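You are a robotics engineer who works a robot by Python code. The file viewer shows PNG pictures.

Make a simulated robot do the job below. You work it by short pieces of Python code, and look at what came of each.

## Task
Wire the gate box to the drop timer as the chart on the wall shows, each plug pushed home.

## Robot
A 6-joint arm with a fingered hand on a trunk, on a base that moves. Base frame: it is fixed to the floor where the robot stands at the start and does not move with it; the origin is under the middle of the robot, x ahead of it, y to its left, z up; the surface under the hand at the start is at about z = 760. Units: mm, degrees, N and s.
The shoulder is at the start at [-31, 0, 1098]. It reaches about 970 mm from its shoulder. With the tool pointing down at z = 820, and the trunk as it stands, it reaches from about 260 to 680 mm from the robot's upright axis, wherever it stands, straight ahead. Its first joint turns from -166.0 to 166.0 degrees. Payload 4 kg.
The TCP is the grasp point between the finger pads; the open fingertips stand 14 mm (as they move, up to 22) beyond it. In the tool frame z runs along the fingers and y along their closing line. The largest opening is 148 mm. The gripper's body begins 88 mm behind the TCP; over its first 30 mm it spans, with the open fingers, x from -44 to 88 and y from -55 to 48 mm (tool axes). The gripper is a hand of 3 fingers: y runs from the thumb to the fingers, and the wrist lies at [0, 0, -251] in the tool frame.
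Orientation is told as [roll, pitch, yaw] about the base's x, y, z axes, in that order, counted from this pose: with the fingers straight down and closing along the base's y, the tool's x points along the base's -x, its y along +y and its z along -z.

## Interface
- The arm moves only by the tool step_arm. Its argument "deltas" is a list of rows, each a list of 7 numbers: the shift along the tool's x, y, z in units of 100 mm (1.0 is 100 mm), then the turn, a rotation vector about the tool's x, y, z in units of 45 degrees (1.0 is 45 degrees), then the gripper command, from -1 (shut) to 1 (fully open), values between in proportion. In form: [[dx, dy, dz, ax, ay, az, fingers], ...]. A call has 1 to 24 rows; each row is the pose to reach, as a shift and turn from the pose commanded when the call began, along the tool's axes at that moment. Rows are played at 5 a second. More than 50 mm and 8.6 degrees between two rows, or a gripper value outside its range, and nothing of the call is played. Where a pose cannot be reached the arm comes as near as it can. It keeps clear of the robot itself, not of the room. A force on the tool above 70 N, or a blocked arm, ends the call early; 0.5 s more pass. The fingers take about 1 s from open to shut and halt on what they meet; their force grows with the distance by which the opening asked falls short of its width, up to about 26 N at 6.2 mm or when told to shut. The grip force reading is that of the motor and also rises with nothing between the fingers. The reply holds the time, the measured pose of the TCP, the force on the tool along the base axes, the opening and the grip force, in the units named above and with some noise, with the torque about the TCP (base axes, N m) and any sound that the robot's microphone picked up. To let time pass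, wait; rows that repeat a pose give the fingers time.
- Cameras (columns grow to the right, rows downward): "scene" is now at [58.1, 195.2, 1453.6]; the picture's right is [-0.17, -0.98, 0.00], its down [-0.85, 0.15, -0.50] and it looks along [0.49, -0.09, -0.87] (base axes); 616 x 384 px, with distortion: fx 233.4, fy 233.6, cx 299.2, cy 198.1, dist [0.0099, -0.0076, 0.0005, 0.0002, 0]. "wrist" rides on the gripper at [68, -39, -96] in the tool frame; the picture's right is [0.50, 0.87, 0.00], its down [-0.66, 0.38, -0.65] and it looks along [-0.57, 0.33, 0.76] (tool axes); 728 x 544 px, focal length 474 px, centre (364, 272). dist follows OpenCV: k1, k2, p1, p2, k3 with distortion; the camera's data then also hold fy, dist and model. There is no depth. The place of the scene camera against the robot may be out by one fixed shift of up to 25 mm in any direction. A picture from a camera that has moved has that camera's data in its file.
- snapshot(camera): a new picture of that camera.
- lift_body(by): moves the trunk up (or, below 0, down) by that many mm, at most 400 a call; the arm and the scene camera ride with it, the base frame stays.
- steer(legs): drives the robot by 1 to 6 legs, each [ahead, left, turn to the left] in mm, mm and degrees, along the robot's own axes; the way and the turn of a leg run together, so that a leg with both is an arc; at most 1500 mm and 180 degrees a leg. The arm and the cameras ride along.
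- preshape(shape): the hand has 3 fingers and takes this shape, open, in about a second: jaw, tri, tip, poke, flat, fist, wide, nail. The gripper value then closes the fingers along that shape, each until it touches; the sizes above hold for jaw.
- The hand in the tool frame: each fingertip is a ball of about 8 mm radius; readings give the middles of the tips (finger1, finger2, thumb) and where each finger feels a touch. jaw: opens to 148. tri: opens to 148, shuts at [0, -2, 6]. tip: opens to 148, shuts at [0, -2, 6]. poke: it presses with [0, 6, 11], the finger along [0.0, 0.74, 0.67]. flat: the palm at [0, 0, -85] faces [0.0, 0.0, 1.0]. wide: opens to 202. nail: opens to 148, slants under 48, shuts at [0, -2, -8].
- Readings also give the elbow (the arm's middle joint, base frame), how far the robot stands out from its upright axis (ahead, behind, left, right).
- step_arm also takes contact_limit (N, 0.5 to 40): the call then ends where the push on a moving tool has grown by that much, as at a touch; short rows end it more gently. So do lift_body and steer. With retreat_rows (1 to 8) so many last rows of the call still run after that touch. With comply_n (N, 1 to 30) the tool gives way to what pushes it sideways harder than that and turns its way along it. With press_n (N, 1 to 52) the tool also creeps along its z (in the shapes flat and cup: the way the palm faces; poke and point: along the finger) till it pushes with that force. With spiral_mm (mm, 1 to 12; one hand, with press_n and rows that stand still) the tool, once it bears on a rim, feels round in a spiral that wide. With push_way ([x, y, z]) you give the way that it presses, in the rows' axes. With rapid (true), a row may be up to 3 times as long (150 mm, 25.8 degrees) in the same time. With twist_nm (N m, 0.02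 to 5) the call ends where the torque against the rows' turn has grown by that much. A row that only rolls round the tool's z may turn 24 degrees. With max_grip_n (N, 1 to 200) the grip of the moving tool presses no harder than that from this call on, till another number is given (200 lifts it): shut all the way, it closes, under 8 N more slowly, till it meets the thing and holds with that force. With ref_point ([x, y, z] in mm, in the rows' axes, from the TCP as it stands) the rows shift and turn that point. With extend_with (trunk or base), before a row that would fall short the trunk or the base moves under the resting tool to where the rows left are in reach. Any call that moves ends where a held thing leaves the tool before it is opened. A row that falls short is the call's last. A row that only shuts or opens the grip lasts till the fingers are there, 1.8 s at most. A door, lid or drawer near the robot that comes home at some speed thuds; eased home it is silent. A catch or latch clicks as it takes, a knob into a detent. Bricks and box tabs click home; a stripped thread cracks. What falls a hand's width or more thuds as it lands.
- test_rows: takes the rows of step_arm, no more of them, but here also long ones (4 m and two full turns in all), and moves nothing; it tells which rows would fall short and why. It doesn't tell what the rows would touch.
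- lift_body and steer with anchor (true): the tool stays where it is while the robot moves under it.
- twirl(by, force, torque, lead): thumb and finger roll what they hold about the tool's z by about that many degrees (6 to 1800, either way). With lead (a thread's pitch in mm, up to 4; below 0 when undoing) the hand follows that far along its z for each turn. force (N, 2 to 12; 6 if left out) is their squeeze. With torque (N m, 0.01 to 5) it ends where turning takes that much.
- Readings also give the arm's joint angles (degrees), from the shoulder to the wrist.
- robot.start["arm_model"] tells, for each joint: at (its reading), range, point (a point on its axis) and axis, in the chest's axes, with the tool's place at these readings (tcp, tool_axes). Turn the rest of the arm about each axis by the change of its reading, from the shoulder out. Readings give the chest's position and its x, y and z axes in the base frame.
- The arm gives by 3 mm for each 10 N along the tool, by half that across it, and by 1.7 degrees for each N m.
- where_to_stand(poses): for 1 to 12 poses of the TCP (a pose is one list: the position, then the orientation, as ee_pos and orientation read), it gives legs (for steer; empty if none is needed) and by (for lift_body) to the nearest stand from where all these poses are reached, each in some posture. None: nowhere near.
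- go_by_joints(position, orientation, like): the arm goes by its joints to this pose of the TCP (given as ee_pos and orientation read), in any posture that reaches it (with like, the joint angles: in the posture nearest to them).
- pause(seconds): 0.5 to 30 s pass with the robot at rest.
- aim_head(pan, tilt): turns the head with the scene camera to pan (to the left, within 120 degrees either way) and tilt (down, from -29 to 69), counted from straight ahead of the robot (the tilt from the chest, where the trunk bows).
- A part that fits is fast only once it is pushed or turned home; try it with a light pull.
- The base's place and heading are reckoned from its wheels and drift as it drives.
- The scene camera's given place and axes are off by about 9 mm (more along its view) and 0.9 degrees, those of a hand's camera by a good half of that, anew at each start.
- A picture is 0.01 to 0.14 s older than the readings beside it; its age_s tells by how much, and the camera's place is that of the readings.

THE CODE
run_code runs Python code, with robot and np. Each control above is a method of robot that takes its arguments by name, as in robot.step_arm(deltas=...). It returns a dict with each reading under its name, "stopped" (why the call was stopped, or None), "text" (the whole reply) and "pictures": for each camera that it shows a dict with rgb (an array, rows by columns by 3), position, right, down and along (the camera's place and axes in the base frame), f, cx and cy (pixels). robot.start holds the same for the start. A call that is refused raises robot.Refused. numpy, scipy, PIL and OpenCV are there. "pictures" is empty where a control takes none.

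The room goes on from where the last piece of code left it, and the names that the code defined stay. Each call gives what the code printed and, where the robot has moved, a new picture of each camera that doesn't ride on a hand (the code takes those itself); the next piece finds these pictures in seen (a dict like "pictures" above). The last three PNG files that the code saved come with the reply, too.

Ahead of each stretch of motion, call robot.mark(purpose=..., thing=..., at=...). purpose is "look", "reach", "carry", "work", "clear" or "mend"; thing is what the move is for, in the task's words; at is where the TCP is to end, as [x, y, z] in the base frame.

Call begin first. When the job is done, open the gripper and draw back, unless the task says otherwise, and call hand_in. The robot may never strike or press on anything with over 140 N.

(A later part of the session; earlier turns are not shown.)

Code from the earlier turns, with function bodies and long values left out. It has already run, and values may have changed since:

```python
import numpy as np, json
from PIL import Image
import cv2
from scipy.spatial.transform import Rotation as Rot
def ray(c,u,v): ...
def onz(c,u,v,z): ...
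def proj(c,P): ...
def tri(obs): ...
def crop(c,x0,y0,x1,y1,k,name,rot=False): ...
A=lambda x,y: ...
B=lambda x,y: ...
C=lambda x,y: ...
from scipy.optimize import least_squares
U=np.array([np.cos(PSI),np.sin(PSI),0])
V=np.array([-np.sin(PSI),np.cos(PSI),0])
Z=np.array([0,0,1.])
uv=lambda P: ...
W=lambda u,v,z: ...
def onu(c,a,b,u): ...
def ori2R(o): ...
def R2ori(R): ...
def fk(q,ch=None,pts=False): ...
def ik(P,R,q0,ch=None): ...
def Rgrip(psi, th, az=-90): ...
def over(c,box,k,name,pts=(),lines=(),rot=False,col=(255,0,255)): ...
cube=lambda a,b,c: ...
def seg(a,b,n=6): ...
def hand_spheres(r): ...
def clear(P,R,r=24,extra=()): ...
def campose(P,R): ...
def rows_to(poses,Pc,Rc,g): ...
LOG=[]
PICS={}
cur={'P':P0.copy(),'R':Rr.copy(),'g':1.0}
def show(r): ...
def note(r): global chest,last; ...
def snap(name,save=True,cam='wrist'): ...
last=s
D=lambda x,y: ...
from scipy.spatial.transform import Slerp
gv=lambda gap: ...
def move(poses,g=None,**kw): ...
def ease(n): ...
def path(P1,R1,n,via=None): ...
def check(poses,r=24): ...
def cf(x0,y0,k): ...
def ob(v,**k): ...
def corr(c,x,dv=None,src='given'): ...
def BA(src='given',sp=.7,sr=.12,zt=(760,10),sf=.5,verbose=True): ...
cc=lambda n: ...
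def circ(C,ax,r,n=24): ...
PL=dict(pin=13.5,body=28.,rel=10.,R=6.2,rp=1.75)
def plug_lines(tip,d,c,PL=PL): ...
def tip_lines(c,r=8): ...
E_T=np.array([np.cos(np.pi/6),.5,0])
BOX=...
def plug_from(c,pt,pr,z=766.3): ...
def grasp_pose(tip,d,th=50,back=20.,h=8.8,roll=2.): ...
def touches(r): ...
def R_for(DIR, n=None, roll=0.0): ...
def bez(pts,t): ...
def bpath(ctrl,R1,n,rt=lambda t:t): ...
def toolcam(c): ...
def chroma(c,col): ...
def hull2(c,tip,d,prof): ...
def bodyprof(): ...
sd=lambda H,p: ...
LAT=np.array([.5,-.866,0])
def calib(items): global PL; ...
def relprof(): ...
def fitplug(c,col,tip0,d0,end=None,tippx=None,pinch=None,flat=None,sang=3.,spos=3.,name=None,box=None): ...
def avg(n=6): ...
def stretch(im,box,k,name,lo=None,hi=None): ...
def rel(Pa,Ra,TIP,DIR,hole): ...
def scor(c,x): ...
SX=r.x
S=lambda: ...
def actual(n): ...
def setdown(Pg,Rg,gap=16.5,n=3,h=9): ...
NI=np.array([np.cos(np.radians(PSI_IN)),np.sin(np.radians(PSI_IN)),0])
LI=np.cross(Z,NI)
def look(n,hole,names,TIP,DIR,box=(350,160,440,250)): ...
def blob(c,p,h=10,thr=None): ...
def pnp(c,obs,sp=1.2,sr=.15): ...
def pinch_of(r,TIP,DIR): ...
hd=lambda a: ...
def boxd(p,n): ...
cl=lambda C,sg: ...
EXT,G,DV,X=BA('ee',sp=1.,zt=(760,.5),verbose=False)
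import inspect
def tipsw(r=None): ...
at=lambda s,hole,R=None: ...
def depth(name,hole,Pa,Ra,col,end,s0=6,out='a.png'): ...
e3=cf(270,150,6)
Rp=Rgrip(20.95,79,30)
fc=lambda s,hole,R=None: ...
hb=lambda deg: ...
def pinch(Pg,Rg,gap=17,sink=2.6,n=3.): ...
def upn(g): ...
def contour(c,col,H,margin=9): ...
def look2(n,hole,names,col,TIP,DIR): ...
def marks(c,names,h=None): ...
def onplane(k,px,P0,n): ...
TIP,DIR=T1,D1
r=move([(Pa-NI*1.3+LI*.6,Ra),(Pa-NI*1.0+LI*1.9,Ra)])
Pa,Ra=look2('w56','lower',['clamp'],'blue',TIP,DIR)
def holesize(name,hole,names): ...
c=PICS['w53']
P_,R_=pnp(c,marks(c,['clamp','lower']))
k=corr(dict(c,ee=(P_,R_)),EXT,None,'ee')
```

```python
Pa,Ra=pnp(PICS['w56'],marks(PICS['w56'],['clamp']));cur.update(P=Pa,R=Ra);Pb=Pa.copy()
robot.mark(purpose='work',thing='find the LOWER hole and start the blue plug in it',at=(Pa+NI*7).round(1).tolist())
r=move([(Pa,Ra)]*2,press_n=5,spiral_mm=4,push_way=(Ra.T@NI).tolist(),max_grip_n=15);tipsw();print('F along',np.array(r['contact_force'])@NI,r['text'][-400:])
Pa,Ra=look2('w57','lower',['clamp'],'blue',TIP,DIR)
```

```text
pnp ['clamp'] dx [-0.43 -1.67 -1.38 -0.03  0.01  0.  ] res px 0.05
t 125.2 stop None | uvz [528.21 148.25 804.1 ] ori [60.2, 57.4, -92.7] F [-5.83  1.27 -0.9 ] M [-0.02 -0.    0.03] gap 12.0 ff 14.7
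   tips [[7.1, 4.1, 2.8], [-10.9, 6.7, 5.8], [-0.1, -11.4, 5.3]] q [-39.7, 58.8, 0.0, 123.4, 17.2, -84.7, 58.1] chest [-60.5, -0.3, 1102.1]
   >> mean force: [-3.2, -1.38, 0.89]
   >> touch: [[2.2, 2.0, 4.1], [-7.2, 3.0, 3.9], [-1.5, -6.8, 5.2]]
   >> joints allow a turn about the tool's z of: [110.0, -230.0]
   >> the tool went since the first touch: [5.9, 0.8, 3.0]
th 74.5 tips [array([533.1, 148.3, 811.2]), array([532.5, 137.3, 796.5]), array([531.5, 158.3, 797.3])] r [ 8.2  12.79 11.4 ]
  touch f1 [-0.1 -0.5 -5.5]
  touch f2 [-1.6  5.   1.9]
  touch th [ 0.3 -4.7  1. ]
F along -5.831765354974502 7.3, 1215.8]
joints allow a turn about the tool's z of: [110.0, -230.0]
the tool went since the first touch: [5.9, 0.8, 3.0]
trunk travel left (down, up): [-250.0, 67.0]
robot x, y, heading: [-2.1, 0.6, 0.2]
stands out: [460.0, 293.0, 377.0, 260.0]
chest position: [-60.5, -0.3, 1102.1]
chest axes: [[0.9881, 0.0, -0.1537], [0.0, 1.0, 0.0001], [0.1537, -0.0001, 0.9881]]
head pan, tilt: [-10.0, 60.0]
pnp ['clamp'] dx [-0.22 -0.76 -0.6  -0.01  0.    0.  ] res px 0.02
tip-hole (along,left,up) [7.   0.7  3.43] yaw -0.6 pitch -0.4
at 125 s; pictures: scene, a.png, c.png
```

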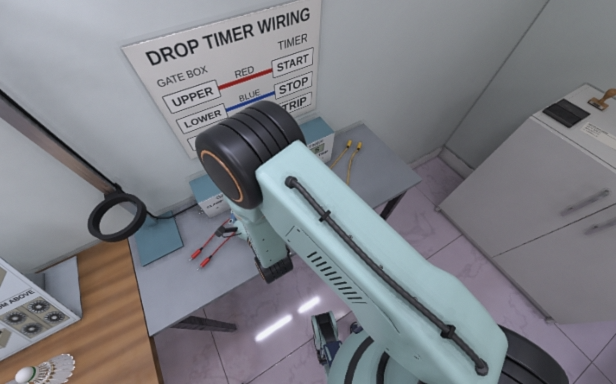

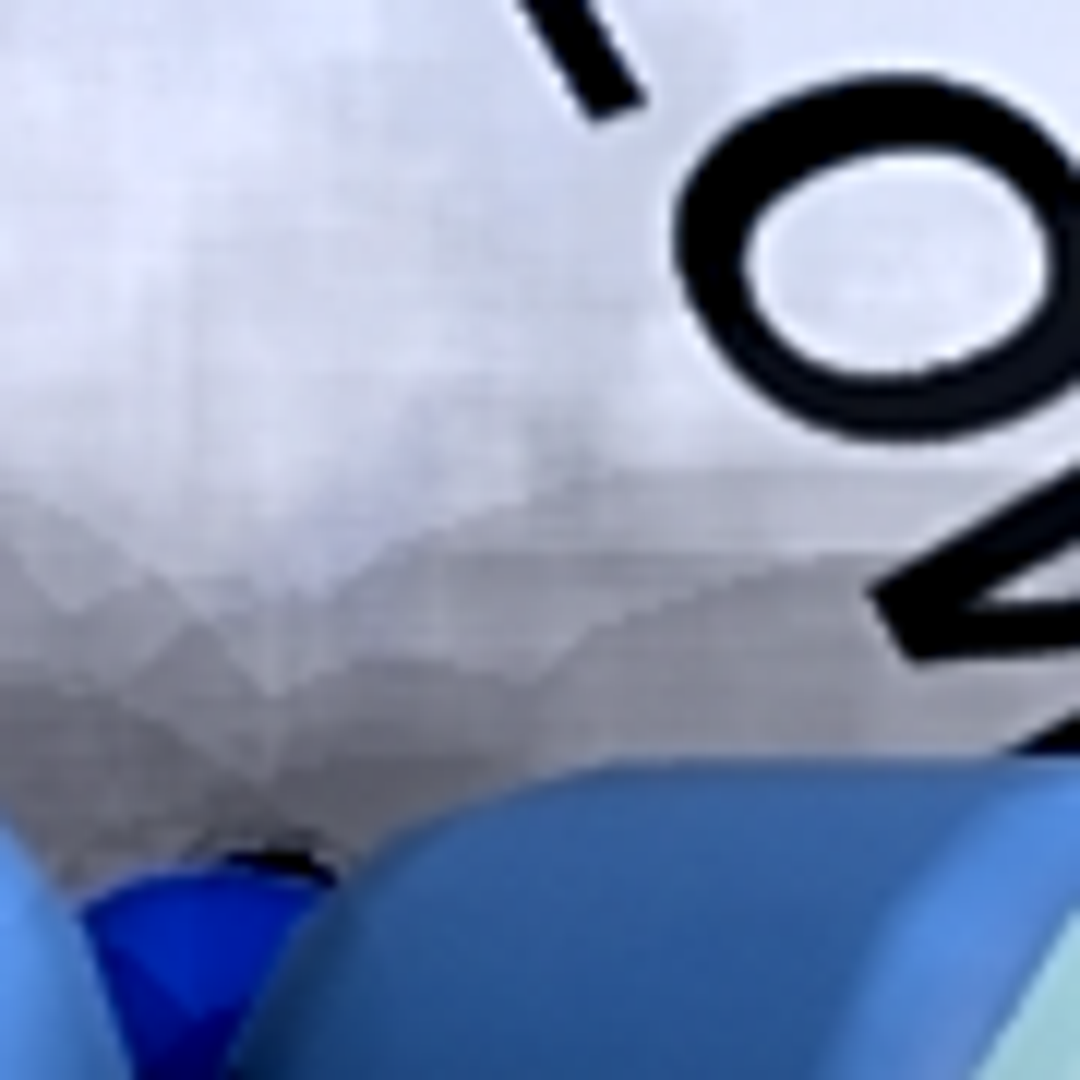

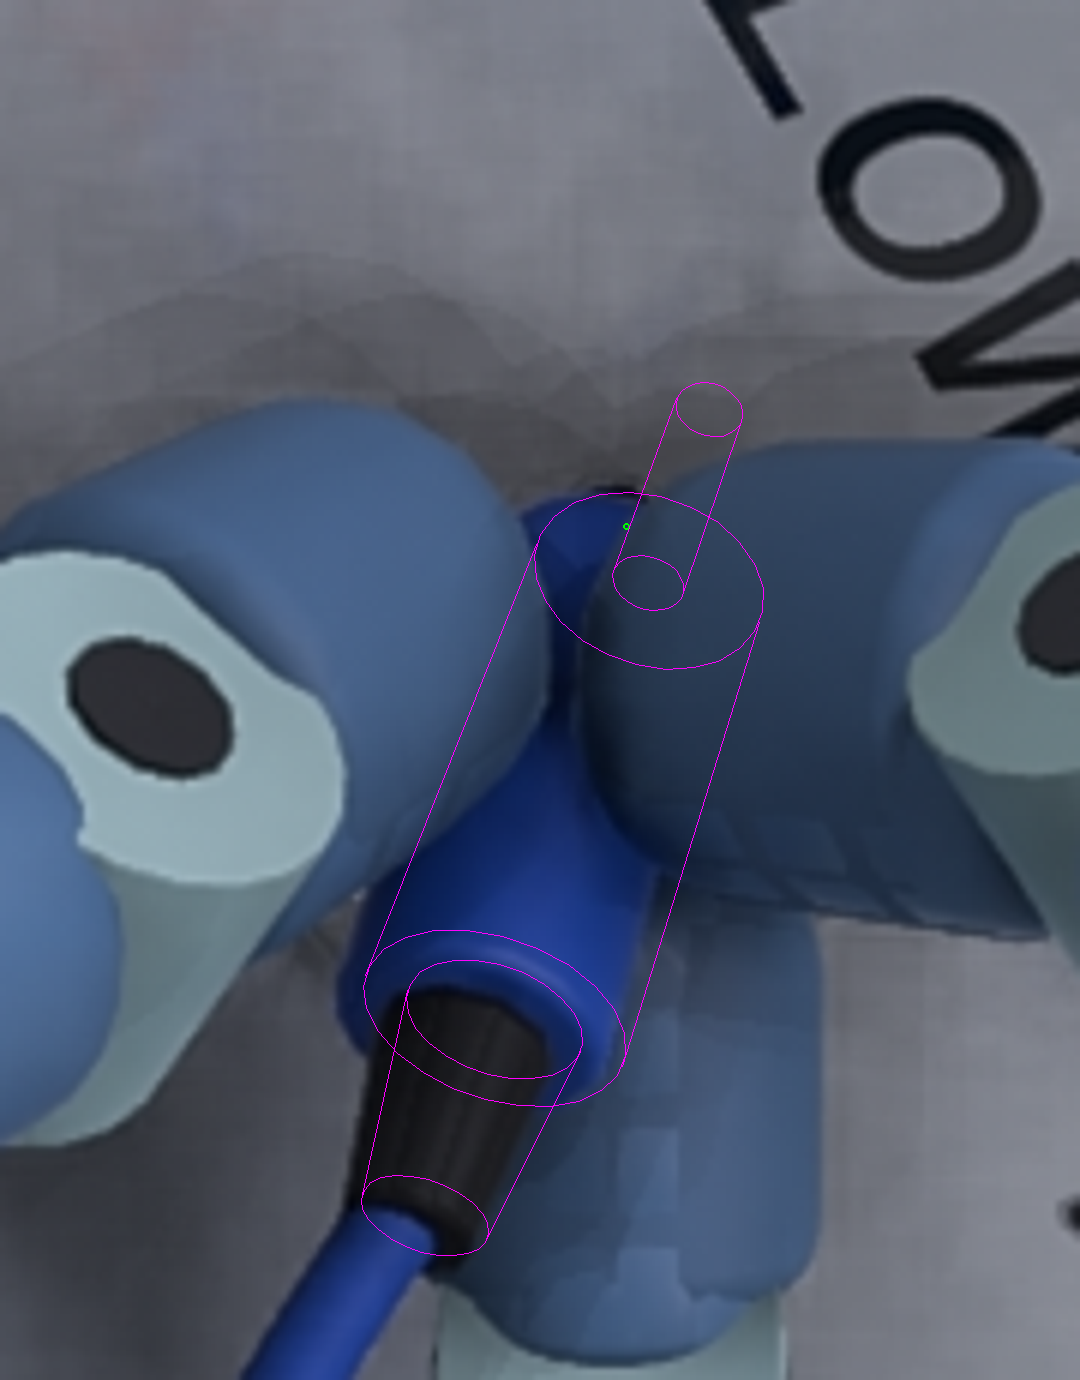

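```python
def touchc(r):
    T_=np.array([t for t in r['touch']],float);F_=np.array(r['fingertips'],float)
    f=lambda x:np.r_[np.hypot(*(T_[:,:2]-x[:2]).T)-5.9,(np.hypot(*(F_[:,:2]-x[:2]).T)-x[2])*.7]
    x=least_squares(f,[0,0,12]).x;return np.r_[x[:2],T_[:,2].mean()]
def inhole(name,hole,names,end,r,col='blue'):
    c=PICS[name];P_,R_=pnp(c,marks(c,names));k=corr(dict(c,ee=(P_,R_)),EXT,None,'ee');L=PL['pin']+PL['body']+PL['rel']
    def un(x):
        d=NI+LI*np.radians(x[1])+Z*np.radians(x[2]);d/=np.linalg.norm(d);return X[hole]+d*x[0],d
    for top in [TOP]:
        def f(x):
            t,d=un(x);h=np.array([proj(k,P) for P in circ(t-d*PL['pin'],d,5.65)])
            return np.r_[(proj(k,t-d*L)-end)/.5,(h[:,1].min()-top)/.4,x[1:]/5.]
        x=least_squares(f,[6,0,0]).x;t,d=un(x);Tt,Dt=R_.T@(t-P_),R_.T@d;tc=touchc(r);s_=(Tt-tc)@Dt;q=Tt-Dt*s_
        print(name,'depth,yaw,pitch',x,'TIP',Tt,'DIR',Dt,'pinch dist',s_.round(1),'axis-touch LAT',((q-tc)@LAT).round(2),'E',((q-tc)@E_T).round(2),'tc',tc)
    return k,t,d
rr={round(r_['time'],1):r_ for r_ in LOG}
TOP=232.3;k,t,d=inhole('w57','lower',['clamp'],e3(402,1243),last);over(k,(300,180,420,380),6,'a.png',[X['lower']],plug_lines(t,d,k))
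TOP=220.8;k,t,d=inhole('w37','stop',['dot','dash2','dash3','dash4'],e3(362,1168),rr[75.0]);over(k,(300,180,420,380),6,'b.png',[X['stop']],plug_lines(t,d,k))
TOP=219.7;k,t,d=inhole('w36','stop',['dot','dash2','dash3','dash4'],e3(370,1163),rr[73.3])
TOP=227.8;k,t,d=inhole('w38','stop',['dot','dash2','dash3','dash4'],e3(372,1200),rr[76.7])
```

```text
pnp ['clamp'] dx [-0.22 -0.76 -0.6  -0.01  0.    0.  ] res px 0.02
w57 depth,yaw,pitch [10.14  6.18  3.35] TIP [ 2.13  2.14 35.61] DIR [0.32 0.1  0.94] pinch dist 31.3 axis-touch LAT -2.55 E -4.22 tc [-2.85 -0.94  4.4 ]
pnp ['dot', 'dash2', 'dash3', 'dash4'] dx [-0.34 -0.1   0.2   0.03  0.   -0.02] res px 0.09
w37 depth,yaw,pitch [7.39 7.35 9.95] TIP [ 7.87  4.27 36.86] DIR [0.47 0.16 0.87] pinch dist 31.7 axis-touch LAT -3.44 E -5.39 tc [-0.5  -1.16  5.93]
pnp ['dot', 'dash2', 'dash3', 'dash4'] dx [-0.4  -2.33 -0.23  0.02 -0.01 -0.02] res px 0.06
w36 depth,yaw,pitch [ 4.83  7.73 10.37] TIP [ 8.32  4.53 37.16] DIR [0.48 0.16 0.87] pinch dist 32.9 axis-touch LAT -3.56 E -5.55 tc [-0.72 -1.03  5.17]
pnp ['dot', 'dash2', 'dash3', 'dash4'] dx [-0.93 -2.23 -1.43  0.05  0.   -0.02] res px 0.11
w38 depth,yaw,pitch [8.18 3.18 7.01] TIP [ 3.07  1.93 35.45] DIR [0.29 0.14 0.95] pinch dist 31.6 axis-touch LAT -1.95 E -4.14 tc [-1.65 -2.12  4.07]
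at 125 s; pictures: a.png, b.png
```

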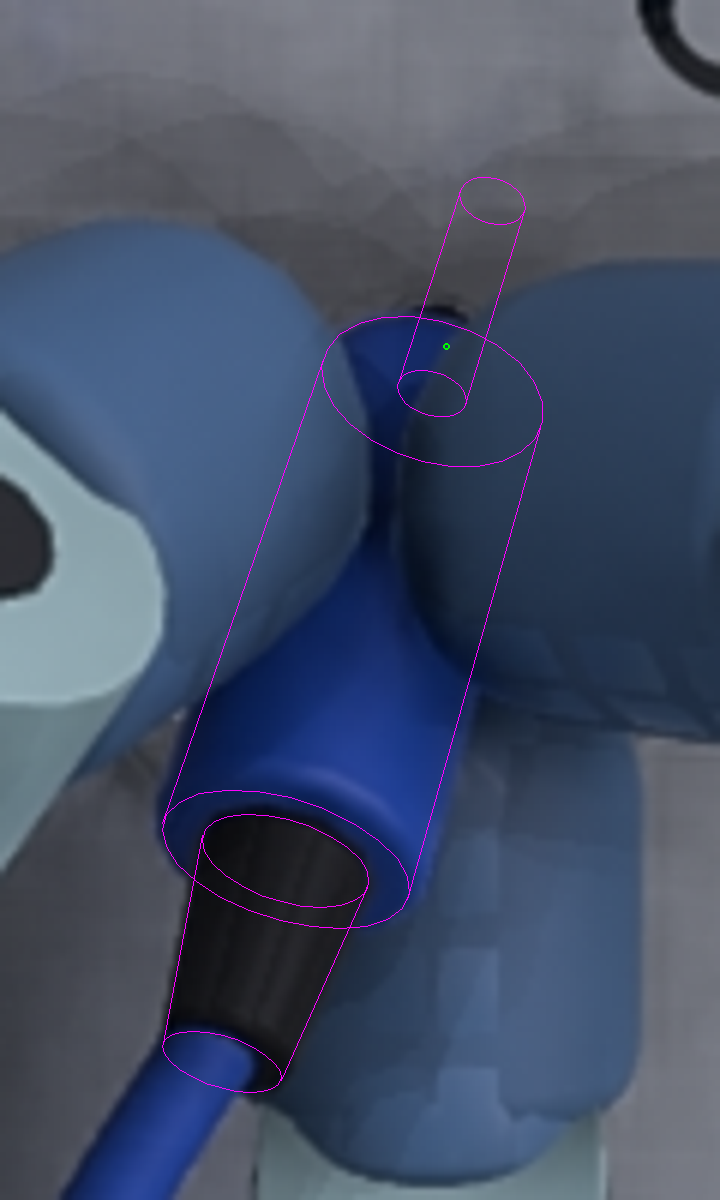

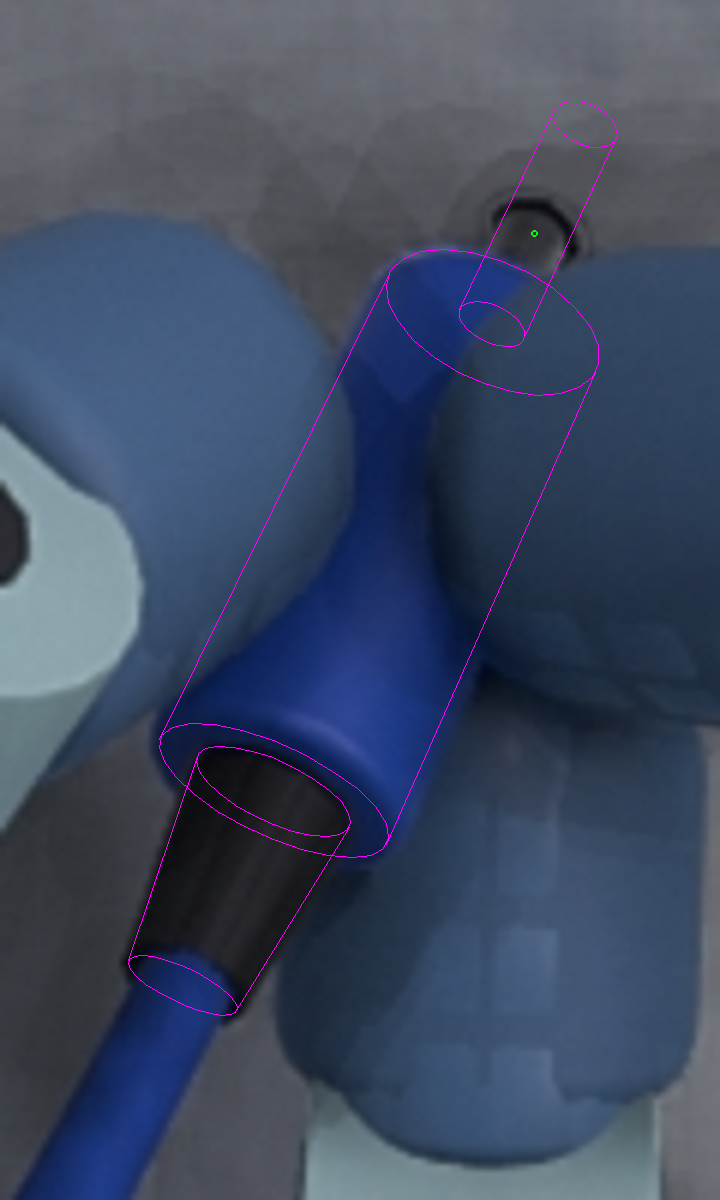

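```python
FC=np.array([.2,-1.3,5.])-E_T*1.8
cur.update(P=Pa+NI*2.5,R=Ra)
s0=(Pa+Ra@FC-X['lower'])@NI;q=Pa+Ra@FC-X['lower'];print(s0,q@LI,q[2])
def to_collar(hole,s1):
    Pc,Rc_=cur['P'].copy(),cur['R'];P1=fc(s1,hole);sl=Slerp([0,1],Rot.from_matrix([Rc_,Rp]))
    ps=[(Pc-NI*2,Rc_)]+[(Pc-NI*2+(P1-Pc+NI*2)*t,sl(min(1,t*1.3)).as_matrix()) for t in(.12,.45,.8,1)]
    robot.mark(purpose='reach',thing='collar of the plug in '+hole.upper()+', to push it home',at=P1.round(1).tolist())
    r=move(ps+[(P1,Rp)]*2,g=[gv(20)]*4+[gv(16),-1,-1],max_grip_n=9);tipsw();print('F along',np.array(r['contact_force'])@NI);return r
def where(n,hole,names):
    c=snap(n);Pa,Ra=pnp(c,marks(c,names));q=Pa+Ra@FC-X[hole];print('finger centre',(q@NI).round(1),(q@LI).round(1),q[2].round(1));return Pa,Ra
r=to_collar('lower',-42);Pa,Ra=where('w58','lower',['clamp'])
```

```text
-20.865695271417177 2.0452735787093053 3.820659899110069
t 127.9 stop None | uvz [505.48 146.8  801.5 ] ori [69.3, 58.0, -87.2] F [-2.59  0.78  2.2 ] M [ 0.03 -0.09  0.03] gap 0.2 ff 7.8
   tips [[6.4, 5.5, 5.8], [-7.7, 4.4, 5.8], [-0.7, -9.0, 7.4]] q [-42.2, 63.3, 0.0, 124.1, 22.0, -94.3, 59.3] chest [-60.3, -0.3, 1102.1]
   >> mean force: [-2.02, -0.4, 0.95]
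   >> touch: [[5.7, 2.3, 13.0], [-3.1, 1.6, 6.2], [0.4, -3.2, 6.9]]
   >> joints allow a turn about the tool's z of: [110.0, -230.0]
th 79.2 tips [array([512.7, 145.2, 808.6]), array([510.3, 139.1, 796.1]), array([511.8, 154.2, 795.1])] r [8.44 8.87 9.03]
  touch f1 [ 6.7  2.4 -3.5]
  touch f2 [0.9 4.7 2.4]
  touch th [ 0.2 -4.5  3.9]
F along -2.5930211983403257
pnp: no marks
finger centre -42.8 1.0 2.2
at 128 s; pictures: scene, w58.png
```

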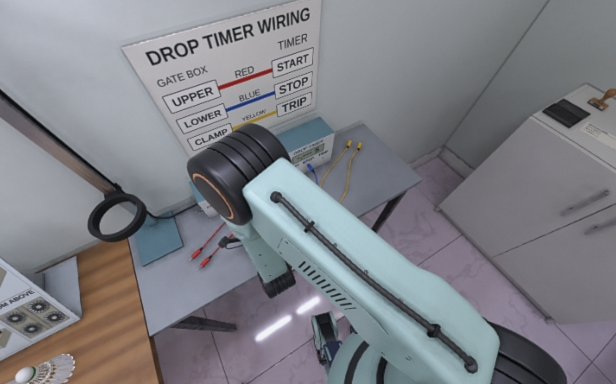

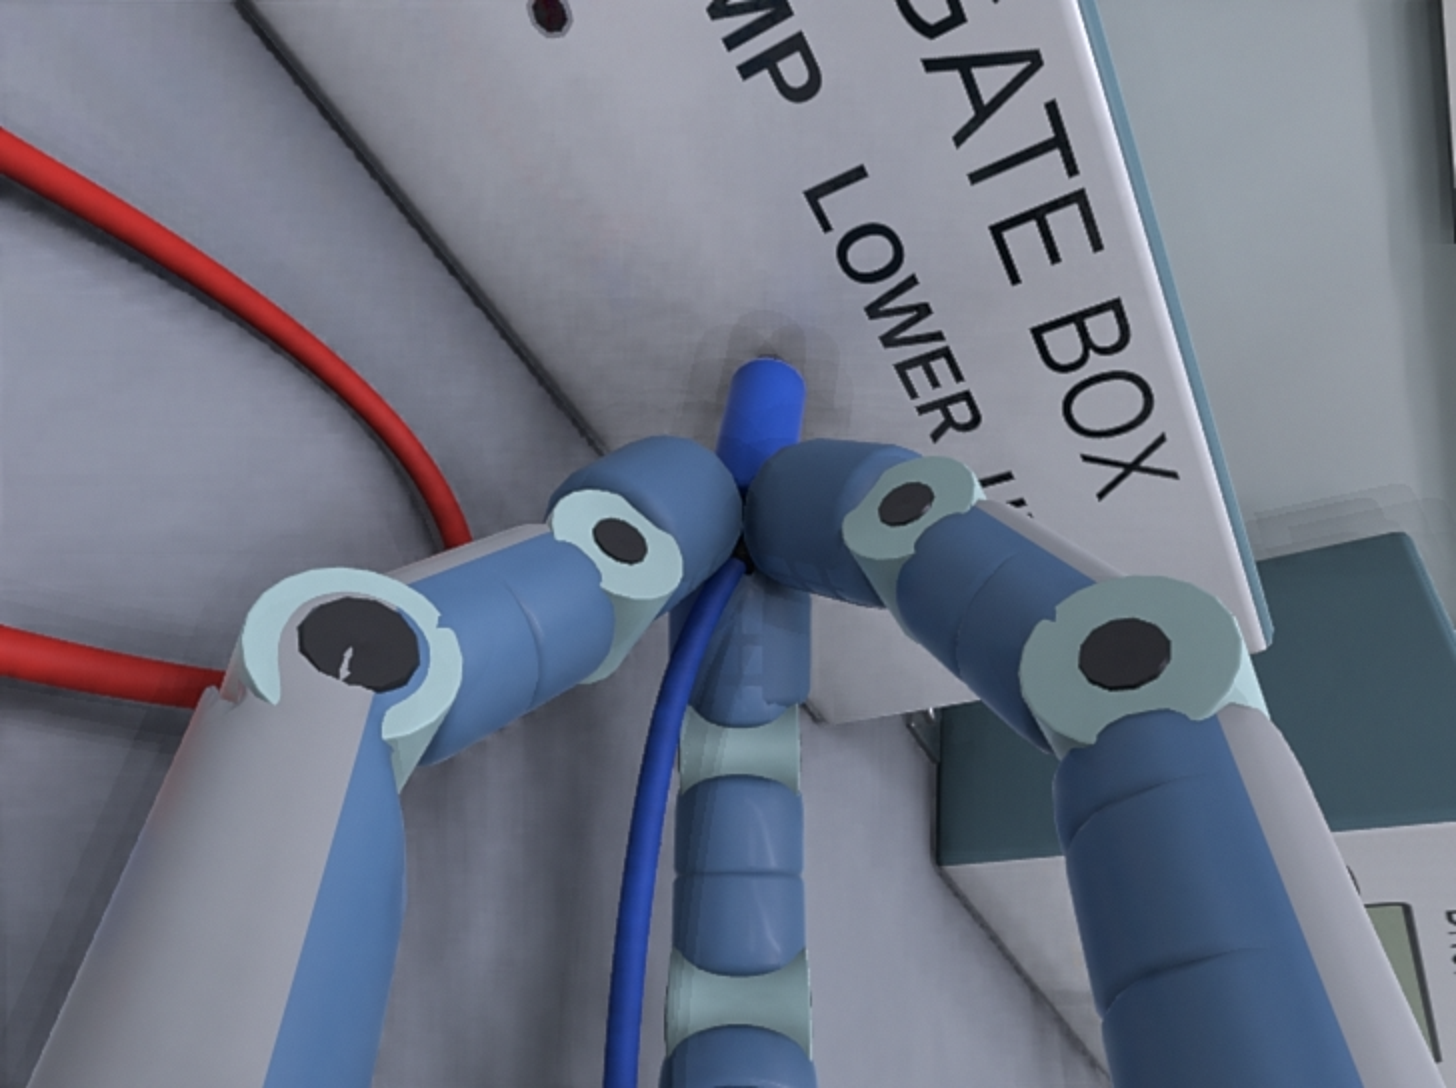

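```python
def home(hole,n=7,N=25):
    Pc,Rc_=cur['P'].copy(),cur['R']
    robot.mark(purpose='work',thing='push the plug home in '+hole.upper(),at=fc(-35,hole).round(1).tolist())
    r=move([(Pc+Z*.6,Rc_)]*n,press_n=N,push_way=(Rc_.T@NI).tolist(),max_grip_n=11);tipsw();print('F along',np.array(r['contact_force'])@NI,'| heard' , r.get('heard'));return r
r=home('lower');Pa,Ra=where('w59','lower',['clamp'])
```

```text
t 129.4 stop None | uvz [511.54 146.94 802.3 ] ori [69.1, 58.0, -87.2] F [-22.8    2.54   5.2 ] M [-0.   -0.22  0.01] gap 0.3 ff 10.9
   tips [[7.0, 5.5, 5.0], [-8.1, 4.6, 5.5], [-0.7, -9.0, 7.4]] q [-41.6, 62.9, 0.0, 123.2, 21.2, -92.9, 58.8] chest [-62.6, -1.2, 1102.6]
   >> mean force: [-16.89, -4.3, 4.22]
   >> touch: [[4.7, 3.1, 11.9], [-3.8, 0.2, 6.1], [-0.1, -3.7, 6.9]]
   >> joints allow a turn about the tool's z of: [110.0, -230.0]
   >> heard: snap
th 79.1 tips [array([518.1, 145.7, 810. ]), array([516. , 138.9, 796.7]), array([517.9, 154.3, 795.9])] r [8.9  9.32 9.03]
  touch f1 [ 6.2  0.9 -4.4]
  touch f2 [0.9 6.  1.4]
  touch th [ 0.1 -4.3  3.2]
F along -22.80622833475814 | heard snap
pnp ['clamp'] dx [-0.61 -0.39 -1.38 -0.03  0.01  0.01] res px 0.03
finger centre -37.5 1.0 1.6
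at 129 s; pictures: scene, w59.png
```

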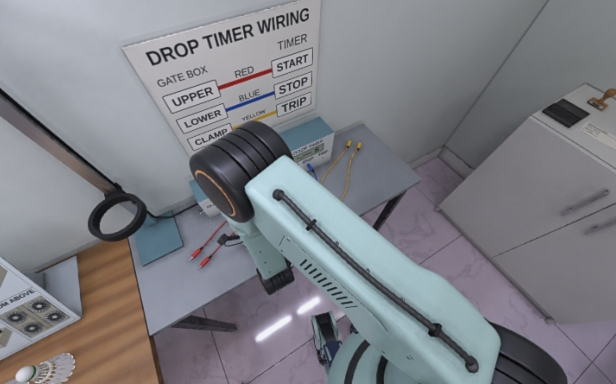

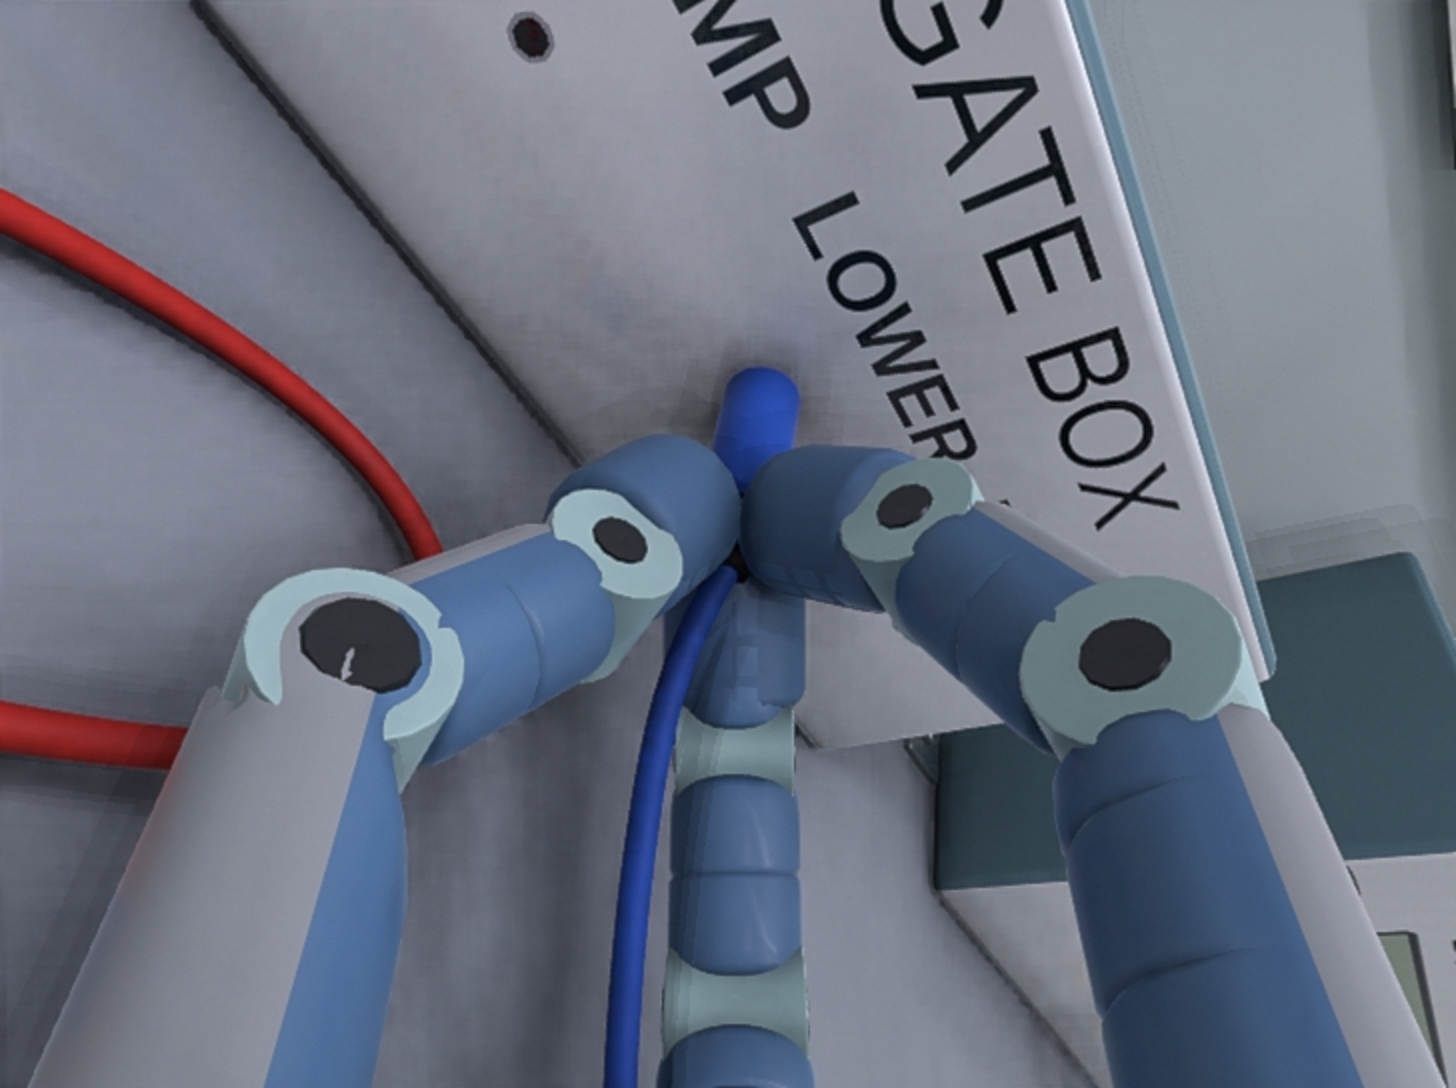

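```python
def pull(hole,Pa,Ra,F0):
    cur.update(P=Pa+NI*(-F0*.55-2)-Z*.8,R=Ra);Pc=cur['P'].copy();d_=-F0*.55+2.2
    robot.mark(purpose='work',thing='light pull on the plug in '+hole.upper(),at=(Pc-NI*d_).round(1).tolist())
    r=move([(Pc-NI*d_*t,Ra) for t in(.35,.75,1,1)]);print('F along',np.array(r['contact_force'])@NI);return r
r=pull('lower',Pa,Ra,-22.8);Pa,Ra=where('w60','lower',['clamp'])
print(BOX)
```

```text
t 130.6 stop None | uvz [510.26 147.54 802.  ] ori [69.1, 58.2, -87.1] F [4.57 2.42 0.4 ] M [ 0.04 -0.11  0.04] gap 0.1 ff 10.7
   tips [[6.5, 4.8, 5.2], [-8.1, 4.6, 5.5], [-0.7, -9.0, 7.4]] q [-41.8, 63.0, 0.0, 123.8, 21.4, -93.7, 59.2] chest [-60.2, -0.0, 1103.3]
   >> touch: [[6.2, 3.3, 14.6], [-2.7, 1.5, 6.7], [-0.3, -3.4, 7.7]]
   >> joints allow a turn about the tool's z of: [110.0, -230.0]
F along 4.569692671687476
pnp ['clamp'] dx [-0.38 -1.51 -1.55 -0.03  0.01 -0.  ] res px 0.05
finger centre -38.9 0.5 1.1
{'gate': ([553, 47, 760], [642, 246, 856]), 'timer': ([551, -225, 760], [642, -24, 897]), 'wall': ([643, -900, 0], [700, 900, 2500]), 'ring': ([475, 340, 940], [650, 460, 975]), 'post': ([605, 390, 760], [650, 440, 1500])}
at 131 s; pictures: scene, w60.png
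```

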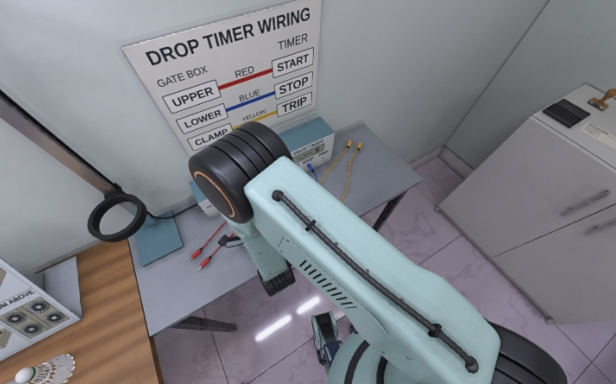

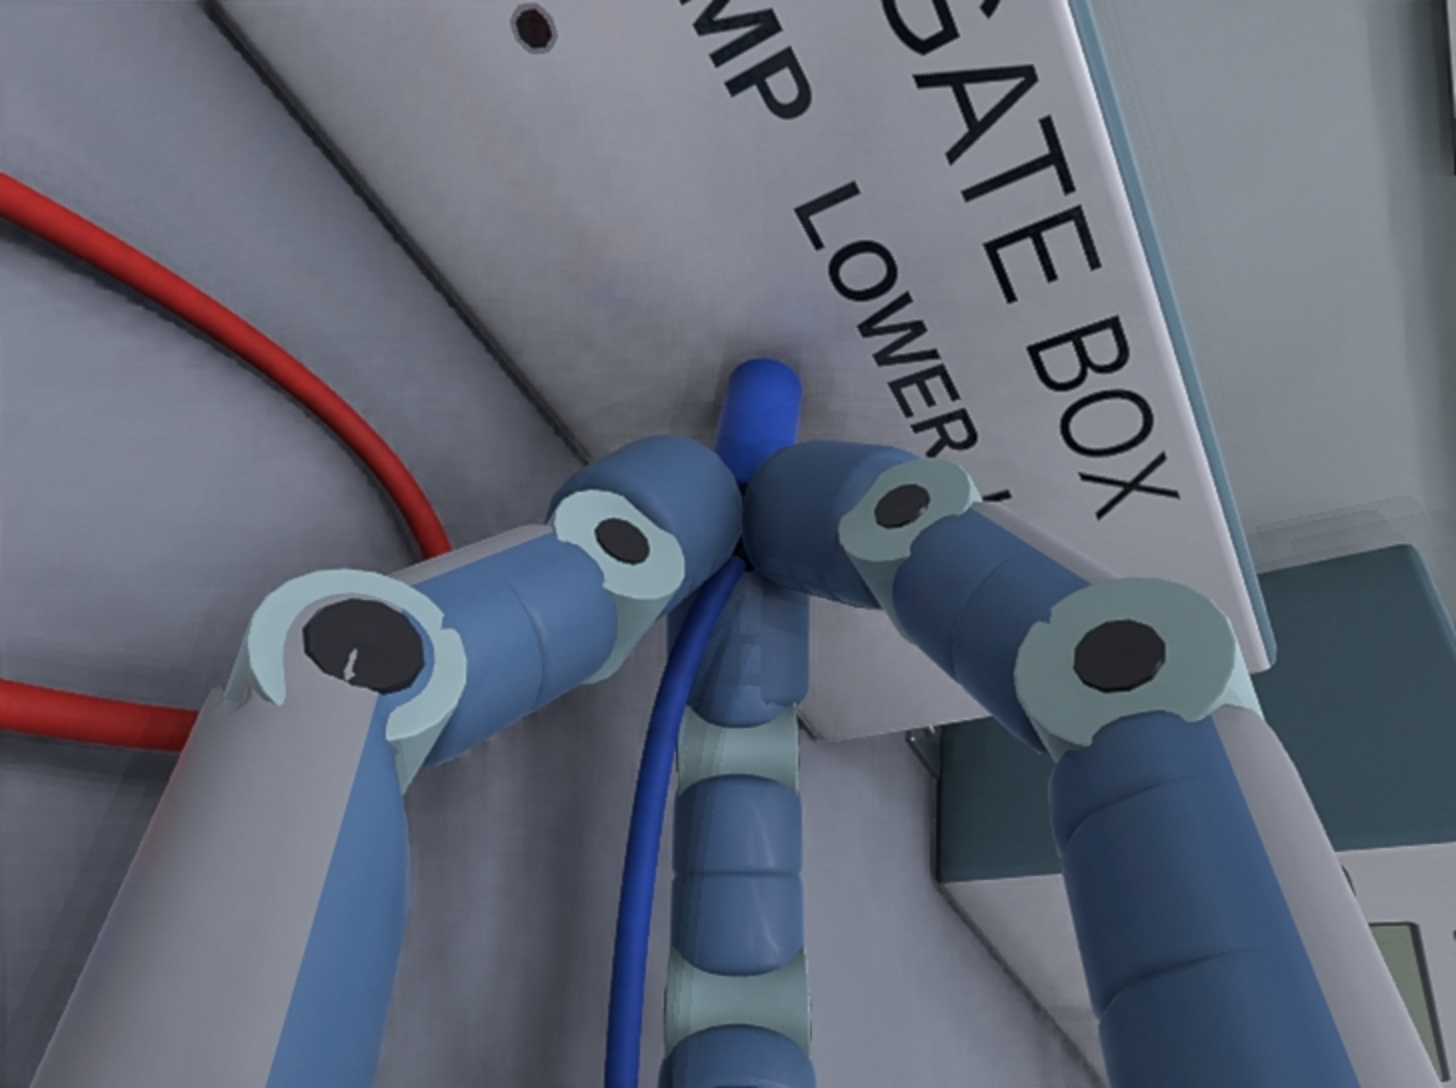

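```python
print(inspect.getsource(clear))
sc=scor(PICS['s44'],SX);E3=lambda x,y:((x+.5)/3-.5,(y+.5)/3-.5)
tR1,dR1=plug_from(sc,E3(570,780),E3(607,745));tR2,dR2=plug_from(sc,E3(593,808),E3(636,768))
print(uv(tR1),uv(tR2))
for t_,d_ in((tR1,dR1),(tR2,dR2)):
    for th in(44,50):
        Pg,Rg=grasp_pose(t_,d_,th=th,back=18.5,h=8.8,roll=0)
        Pc=cur['P'];ps=bpath([Pc-NI*10+Z*60,Pc-U*40+V*50+Z*70,Pg+Z*70-d_*30,Pg+Z*24],Rg,20)+[(Pg,Rg)]
        check(ps);q,_=ik(Pg,Rg,np.array([-45,40,0,110,-60,-60,100.]));print(th,'wrist',uv(Pg-Rg[:,2]*251))
        print(robot.test_rows(deltas=rows_to(ps,cur['P'],cur['R'],0))['text'][:400])
```

```text
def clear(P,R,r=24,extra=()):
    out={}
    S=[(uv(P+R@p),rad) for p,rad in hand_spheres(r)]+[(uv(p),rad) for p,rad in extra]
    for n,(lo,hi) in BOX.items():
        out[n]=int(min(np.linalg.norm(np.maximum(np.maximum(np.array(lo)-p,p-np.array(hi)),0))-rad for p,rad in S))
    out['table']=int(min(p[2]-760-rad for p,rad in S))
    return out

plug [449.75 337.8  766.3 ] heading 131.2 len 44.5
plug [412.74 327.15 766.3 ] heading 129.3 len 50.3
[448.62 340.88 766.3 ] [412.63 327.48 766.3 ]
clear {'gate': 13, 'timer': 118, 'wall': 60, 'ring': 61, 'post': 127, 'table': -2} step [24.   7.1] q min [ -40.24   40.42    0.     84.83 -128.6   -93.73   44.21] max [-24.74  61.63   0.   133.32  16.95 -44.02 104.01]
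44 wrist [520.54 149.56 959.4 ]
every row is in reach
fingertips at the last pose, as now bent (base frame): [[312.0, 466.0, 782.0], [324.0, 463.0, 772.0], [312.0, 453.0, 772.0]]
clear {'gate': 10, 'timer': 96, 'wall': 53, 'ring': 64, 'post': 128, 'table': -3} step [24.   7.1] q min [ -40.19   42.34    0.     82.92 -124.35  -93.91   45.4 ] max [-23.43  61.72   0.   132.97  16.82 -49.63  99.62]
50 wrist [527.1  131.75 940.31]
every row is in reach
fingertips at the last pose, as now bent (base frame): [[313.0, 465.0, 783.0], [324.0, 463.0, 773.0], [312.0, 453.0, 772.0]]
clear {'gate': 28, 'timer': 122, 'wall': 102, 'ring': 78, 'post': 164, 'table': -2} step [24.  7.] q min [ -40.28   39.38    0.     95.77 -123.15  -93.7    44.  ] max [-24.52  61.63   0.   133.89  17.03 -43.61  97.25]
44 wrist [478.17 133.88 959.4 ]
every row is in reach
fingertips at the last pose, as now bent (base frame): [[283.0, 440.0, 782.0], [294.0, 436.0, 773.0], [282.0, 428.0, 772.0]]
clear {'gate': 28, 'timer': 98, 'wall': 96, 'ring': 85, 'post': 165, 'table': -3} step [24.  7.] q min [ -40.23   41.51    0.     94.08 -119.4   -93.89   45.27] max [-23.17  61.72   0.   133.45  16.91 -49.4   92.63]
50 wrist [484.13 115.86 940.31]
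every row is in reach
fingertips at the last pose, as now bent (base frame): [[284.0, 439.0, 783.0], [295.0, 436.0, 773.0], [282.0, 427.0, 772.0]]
at 131 s; pictures: scene
```

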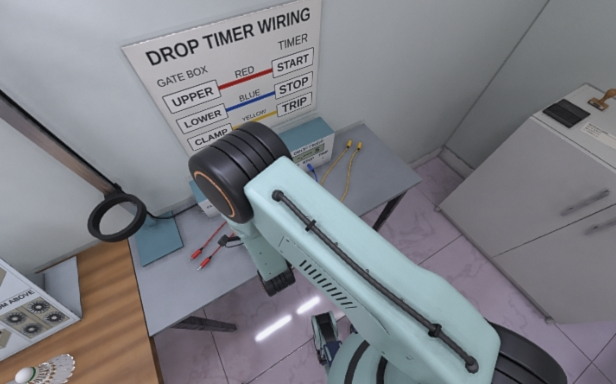

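```python
Pg,Rg=grasp_pose(tR1,dR1,th=47,back=18.5,h=8.8,roll=0)
for p,rad in hand_spheres(20):
    d_=boxd(Pg+Rg@p,'gate')-rad
    if d_<35: print(p,rad,round(d_),uv(Pg+Rg@p))
q=np.array(last['joint angles'])
Pc=cur['P'];ps=bpath([Pc-NI*10+Z*60,Pc-U*50+V*50+Z*70,Pg+Z*70-U*20,Pg+Z*24],Rg,20)+[(Pg,Rg)]
for P,R in ps:
    q,_=ik(P,R,q);_,_,J=fk(q,pts=True)
    print(uv(P),q.round(0),clear(P,R,22,[(p,60) for p in seg(J[3],J[5])]))
s=snap('s60',save=False,cam='scene');Image.fromarray(PICS['s44']['rgb'][170:290,160:400]).resize((1680,840),Image.BICUBIC).save('a.png')
```

```text
[-33.89  19.57 -69.33] 11 32 [514.42 264.29 811.9 ]
[-31.18  18.   -85.  ] 11 27 [515.46 253.6  823.73]
[   0.    0. -112.] 52 12 [488.79 235.82 855.3 ]
[   0.    0. -160.] 40 21 [500.91 202.88 888.04]
[   0.    0. -205.] 50 25 [512.28 171.99 918.73]
[505.26 147.08 807.11] [-40.  62.   0. 126.  17. -94.  57.] {'gate': 29, 'timer': 143, 'wall': 119, 'ring': 142, 'post': 234, 'table': 17}
[503.26 148.12 814.68] [-38.  60.   0. 128.  11. -93.  55.] {'gate': 31, 'timer': 141, 'wall': 121, 'ring': 145, 'post': 235, 'table': 26}
[500.54 150.29 822.46] [-36.  57.   0. 130.   5. -92.  53.] {'gate': 33, 'timer': 140, 'wall': 123, 'ring': 148, 'post': 235, 'table': 35}
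[497.04 153.94 830.07] [-33.  55.   0. 132.  -2. -89.  50.] {'gate': 37, 'timer': 140, 'wall': 127, 'ring': 152, 'post': 235, 'table': 43}
[492.79 159.41 837.14] [-31.  52.   0. 133.  -9. -86.  47.] {'gate': 41, 'timer': 142, 'wall': 131, 'ring': 156, 'post': 233, 'table': 50}
[487.86 166.95 843.28] [-29.  50.   0. 134. -16. -82.  46.] {'gate': 45, 'timer': 146, 'wall': 135, 'ring': 160, 'post': 231, 'table': 57}
[482.46 176.68 848.21] [-27.  47.   0. 134. -23. -76.  44.] {'gate': 48, 'timer': 153, 'wall': 138, 'ring': 159, 'post': 224, 'table': 63}
[476.81 188.53 851.67] [-26.  45.   0. 133. -31. -71.  44.] {'gate': 52, 'timer': 162, 'wall': 142, 'ring': 146, 'post': 216, 'table': 66}
[471.21 202.26 853.54] [-25.  43.   0. 132. -38. -65.  46.] {'gate': 56, 'timer': 166, 'wall': 146, 'ring': 132, 'post': 207, 'table': 68}
[465.96 217.39 853.74] [-25.  42.   0. 129. -46. -60.  48.] {'gate': 60, 'timer': 169, 'wall': 150, 'ring': 118, 'post': 198, 'table': 68}
[461.34 233.3  852.33] [-26.  41.   0. 126. -54. -55.  52.] {'gate': 63, 'timer': 171, 'wall': 153, 'ring': 104, 'post': 189, 'table': 67}
[457.59 249.22 849.43] [-27.  41.   0. 123. -63. -51.  57.] {'gate': 63, 'timer': 157, 'wall': 153, 'ring': 91, 'post': 181, 'table': 64}
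[454.87 264.39 845.22] [-28.  42.   0. 118. -72. -48.  64.] {'gate': 59, 'timer': 145, 'wall': 149, 'ring': 80, 'post': 174, 'table': 61}
[453.25 278.07 839.97] [-29.  43.   0. 114. -82. -46.  71.] {'gate': 55, 'timer': 134, 'wall': 145, 'ring': 70, 'post': 166, 'table': 56}
[452.7  289.7  833.95] [-30.  44.   0. 109. -92. -46.  78.] {'gate': 51, 'timer': 126, 'wall': 141, 'ring': 64, 'post': 158, 'table': 50}
[453.13 298.91 827.49] [ -31.   46.    0.  104. -101.  -47.   85.] {'gate': 47, 'timer': 121, 'wall': 126, 'ring': 61, 'post': 151, 'table': 44}
[454.34 305.59 820.88] [ -32.   48.    0.   99. -109.  -48.   90.] {'gate': 44, 'timer': 118, 'wall': 106, 'ring': 61, 'post': 145, 'table': 38}
[456.14 309.86 814.41] [ -33.   50.    0.   94. -116.  -51.   95.] {'gate': 34, 'timer': 118, 'wall': 87, 'ring': 63, 'post': 139, 'table': 32}
[458.26 312.07 808.35] [ -33.   52.    0.   89. -122.  -53.   99.] {'gate': 24, 'timer': 119, 'wall': 71, 'ring': 65, 'post': 133, 'table': 26}
[460.49 312.69 802.92] [ -33.   54.    0.   85. -126.  -56.  102.] {'gate': 16, 'timer': 121, 'wall': 57, 'ring': 67, 'post': 128, 'table': 21}
[460.49 312.69 778.92] [ -33.   57.    0.   84. -126.  -55.  100.] {'gate': 12, 'timer': 112, 'wall': 57, 'ring': 82, 'post': 128, 'table': -2}
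at 131 s; pictures: a.png
```

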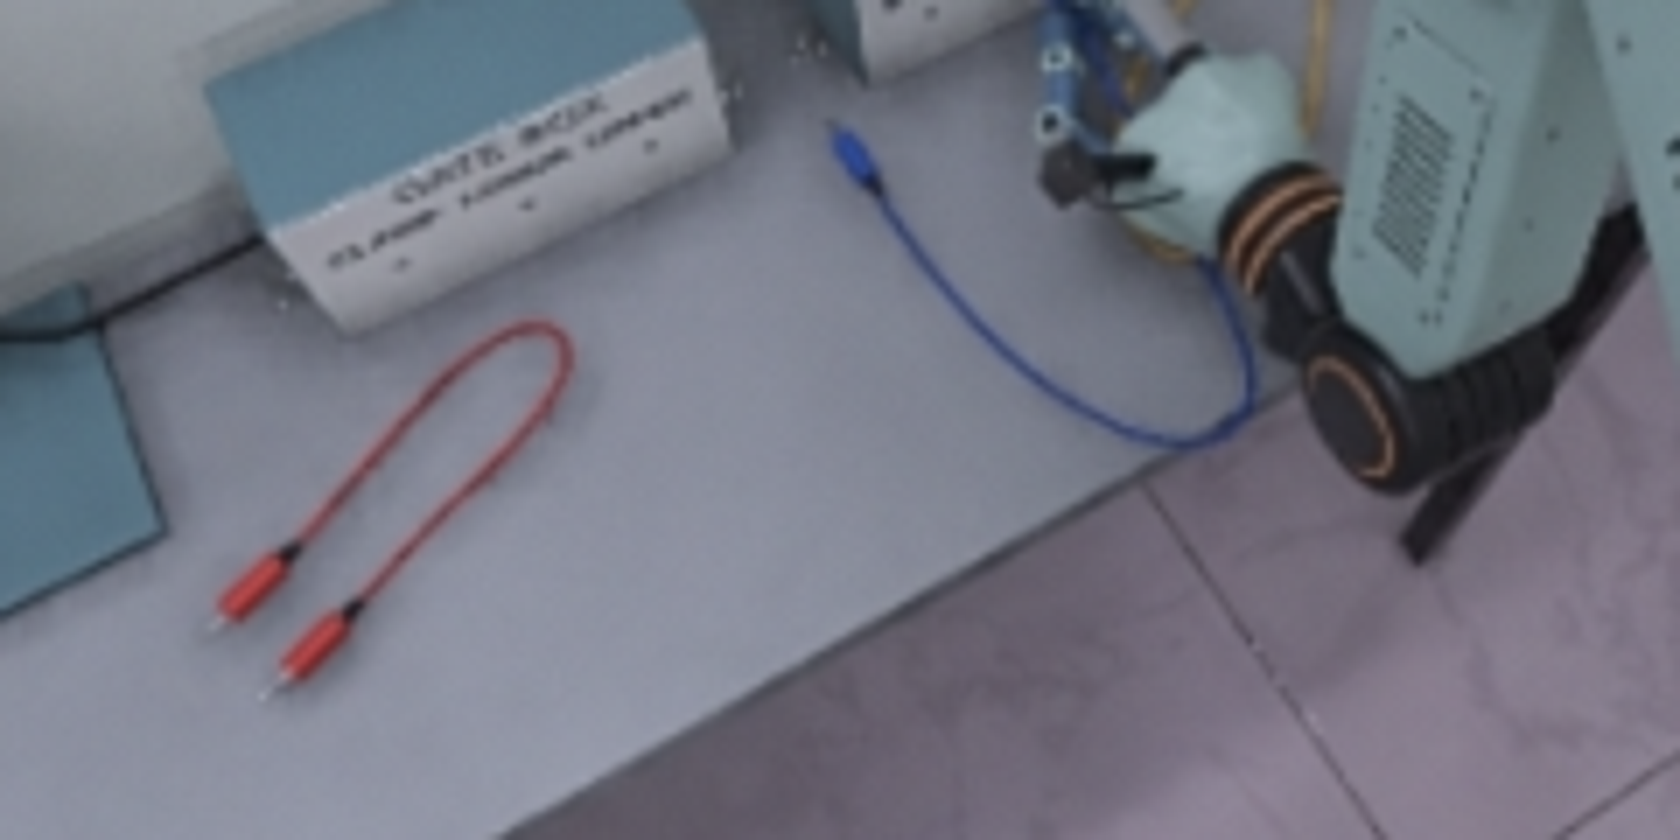

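```python
MID=np.array([-7.14,-4.12,6.])+LAT*1.0
e7=cf(160,170,7)
tR1,dR1=plug_from(sc,e7(207,632),e7(299,545));tR2,dR2=plug_from(sc,e7(261,697),e7(363,601))
Pg,Rg=grasp_pose(tR1,dR1,th=48,back=18.5,h=8.8,roll=0)
Pc,Rc_=cur['P'].copy(),cur['R']
ps=[(Pc+NI*1.5,Rc_),(Pc+Z*2,Rc_)]+bpath([Pc-NI*10+Z*65,Pc-U*50+V*50+Z*70,Pg+Z*70-U*20,Pg+Z*20-U*2],Rg,19,rt=lambda t:(t-.05)/.92)
check(ps)
robot.mark(purpose='reach',thing='far red plug',at=Pg.round(1).tolist())
r=move(ps,g=[gv(26)]*12+[gv(21)]*9,max_grip_n=3);tipsw();c=snap('w61')
```

```text
plug [449.98 339.27 766.3 ] heading 131.2 len 47.4
plug [413.04 328.43 766.3 ] heading 129.8 len 51.4
clear {'gate': 15, 'timer': 113, 'wall': 57, 'ring': 62, 'post': 128, 'table': 9} step [17.6  8.1] q min [ -42.3    41.24    0.     85.32 -125.41  -94.09   44.68] max [-25.49  63.34   0.   134.3   21.96 -47.07 100.46]
t 135.2 stop None | uvz [458.76 312.23 800.8 ] ori [28.9, 40.2, -8.2] F [0.  0.  0.3] M [ 0.    0.01 -0.01] gap 20.7 ff 0.1
   tips [[15.4, 8.0, 5.8], [-15.9, 9.2, 6.3], [0.0, -17.9, 5.6]] q [-33.0, 54.9, 0.0, 85.0, -125.7, -56.5, 101.0] chest [-60.5, -0.3, 1103.3]
   >> joints allow a turn about the tool's z of: [70.0, -270.0]
th 48.0 tips [array([452.6, 326.9, 809.8]), array([474.2, 316.3, 789.7]), array([444.8, 305.2, 790.4])] r [17.35 18.37 17.9 ]
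at 135 s; pictures: scene, w61.png
```

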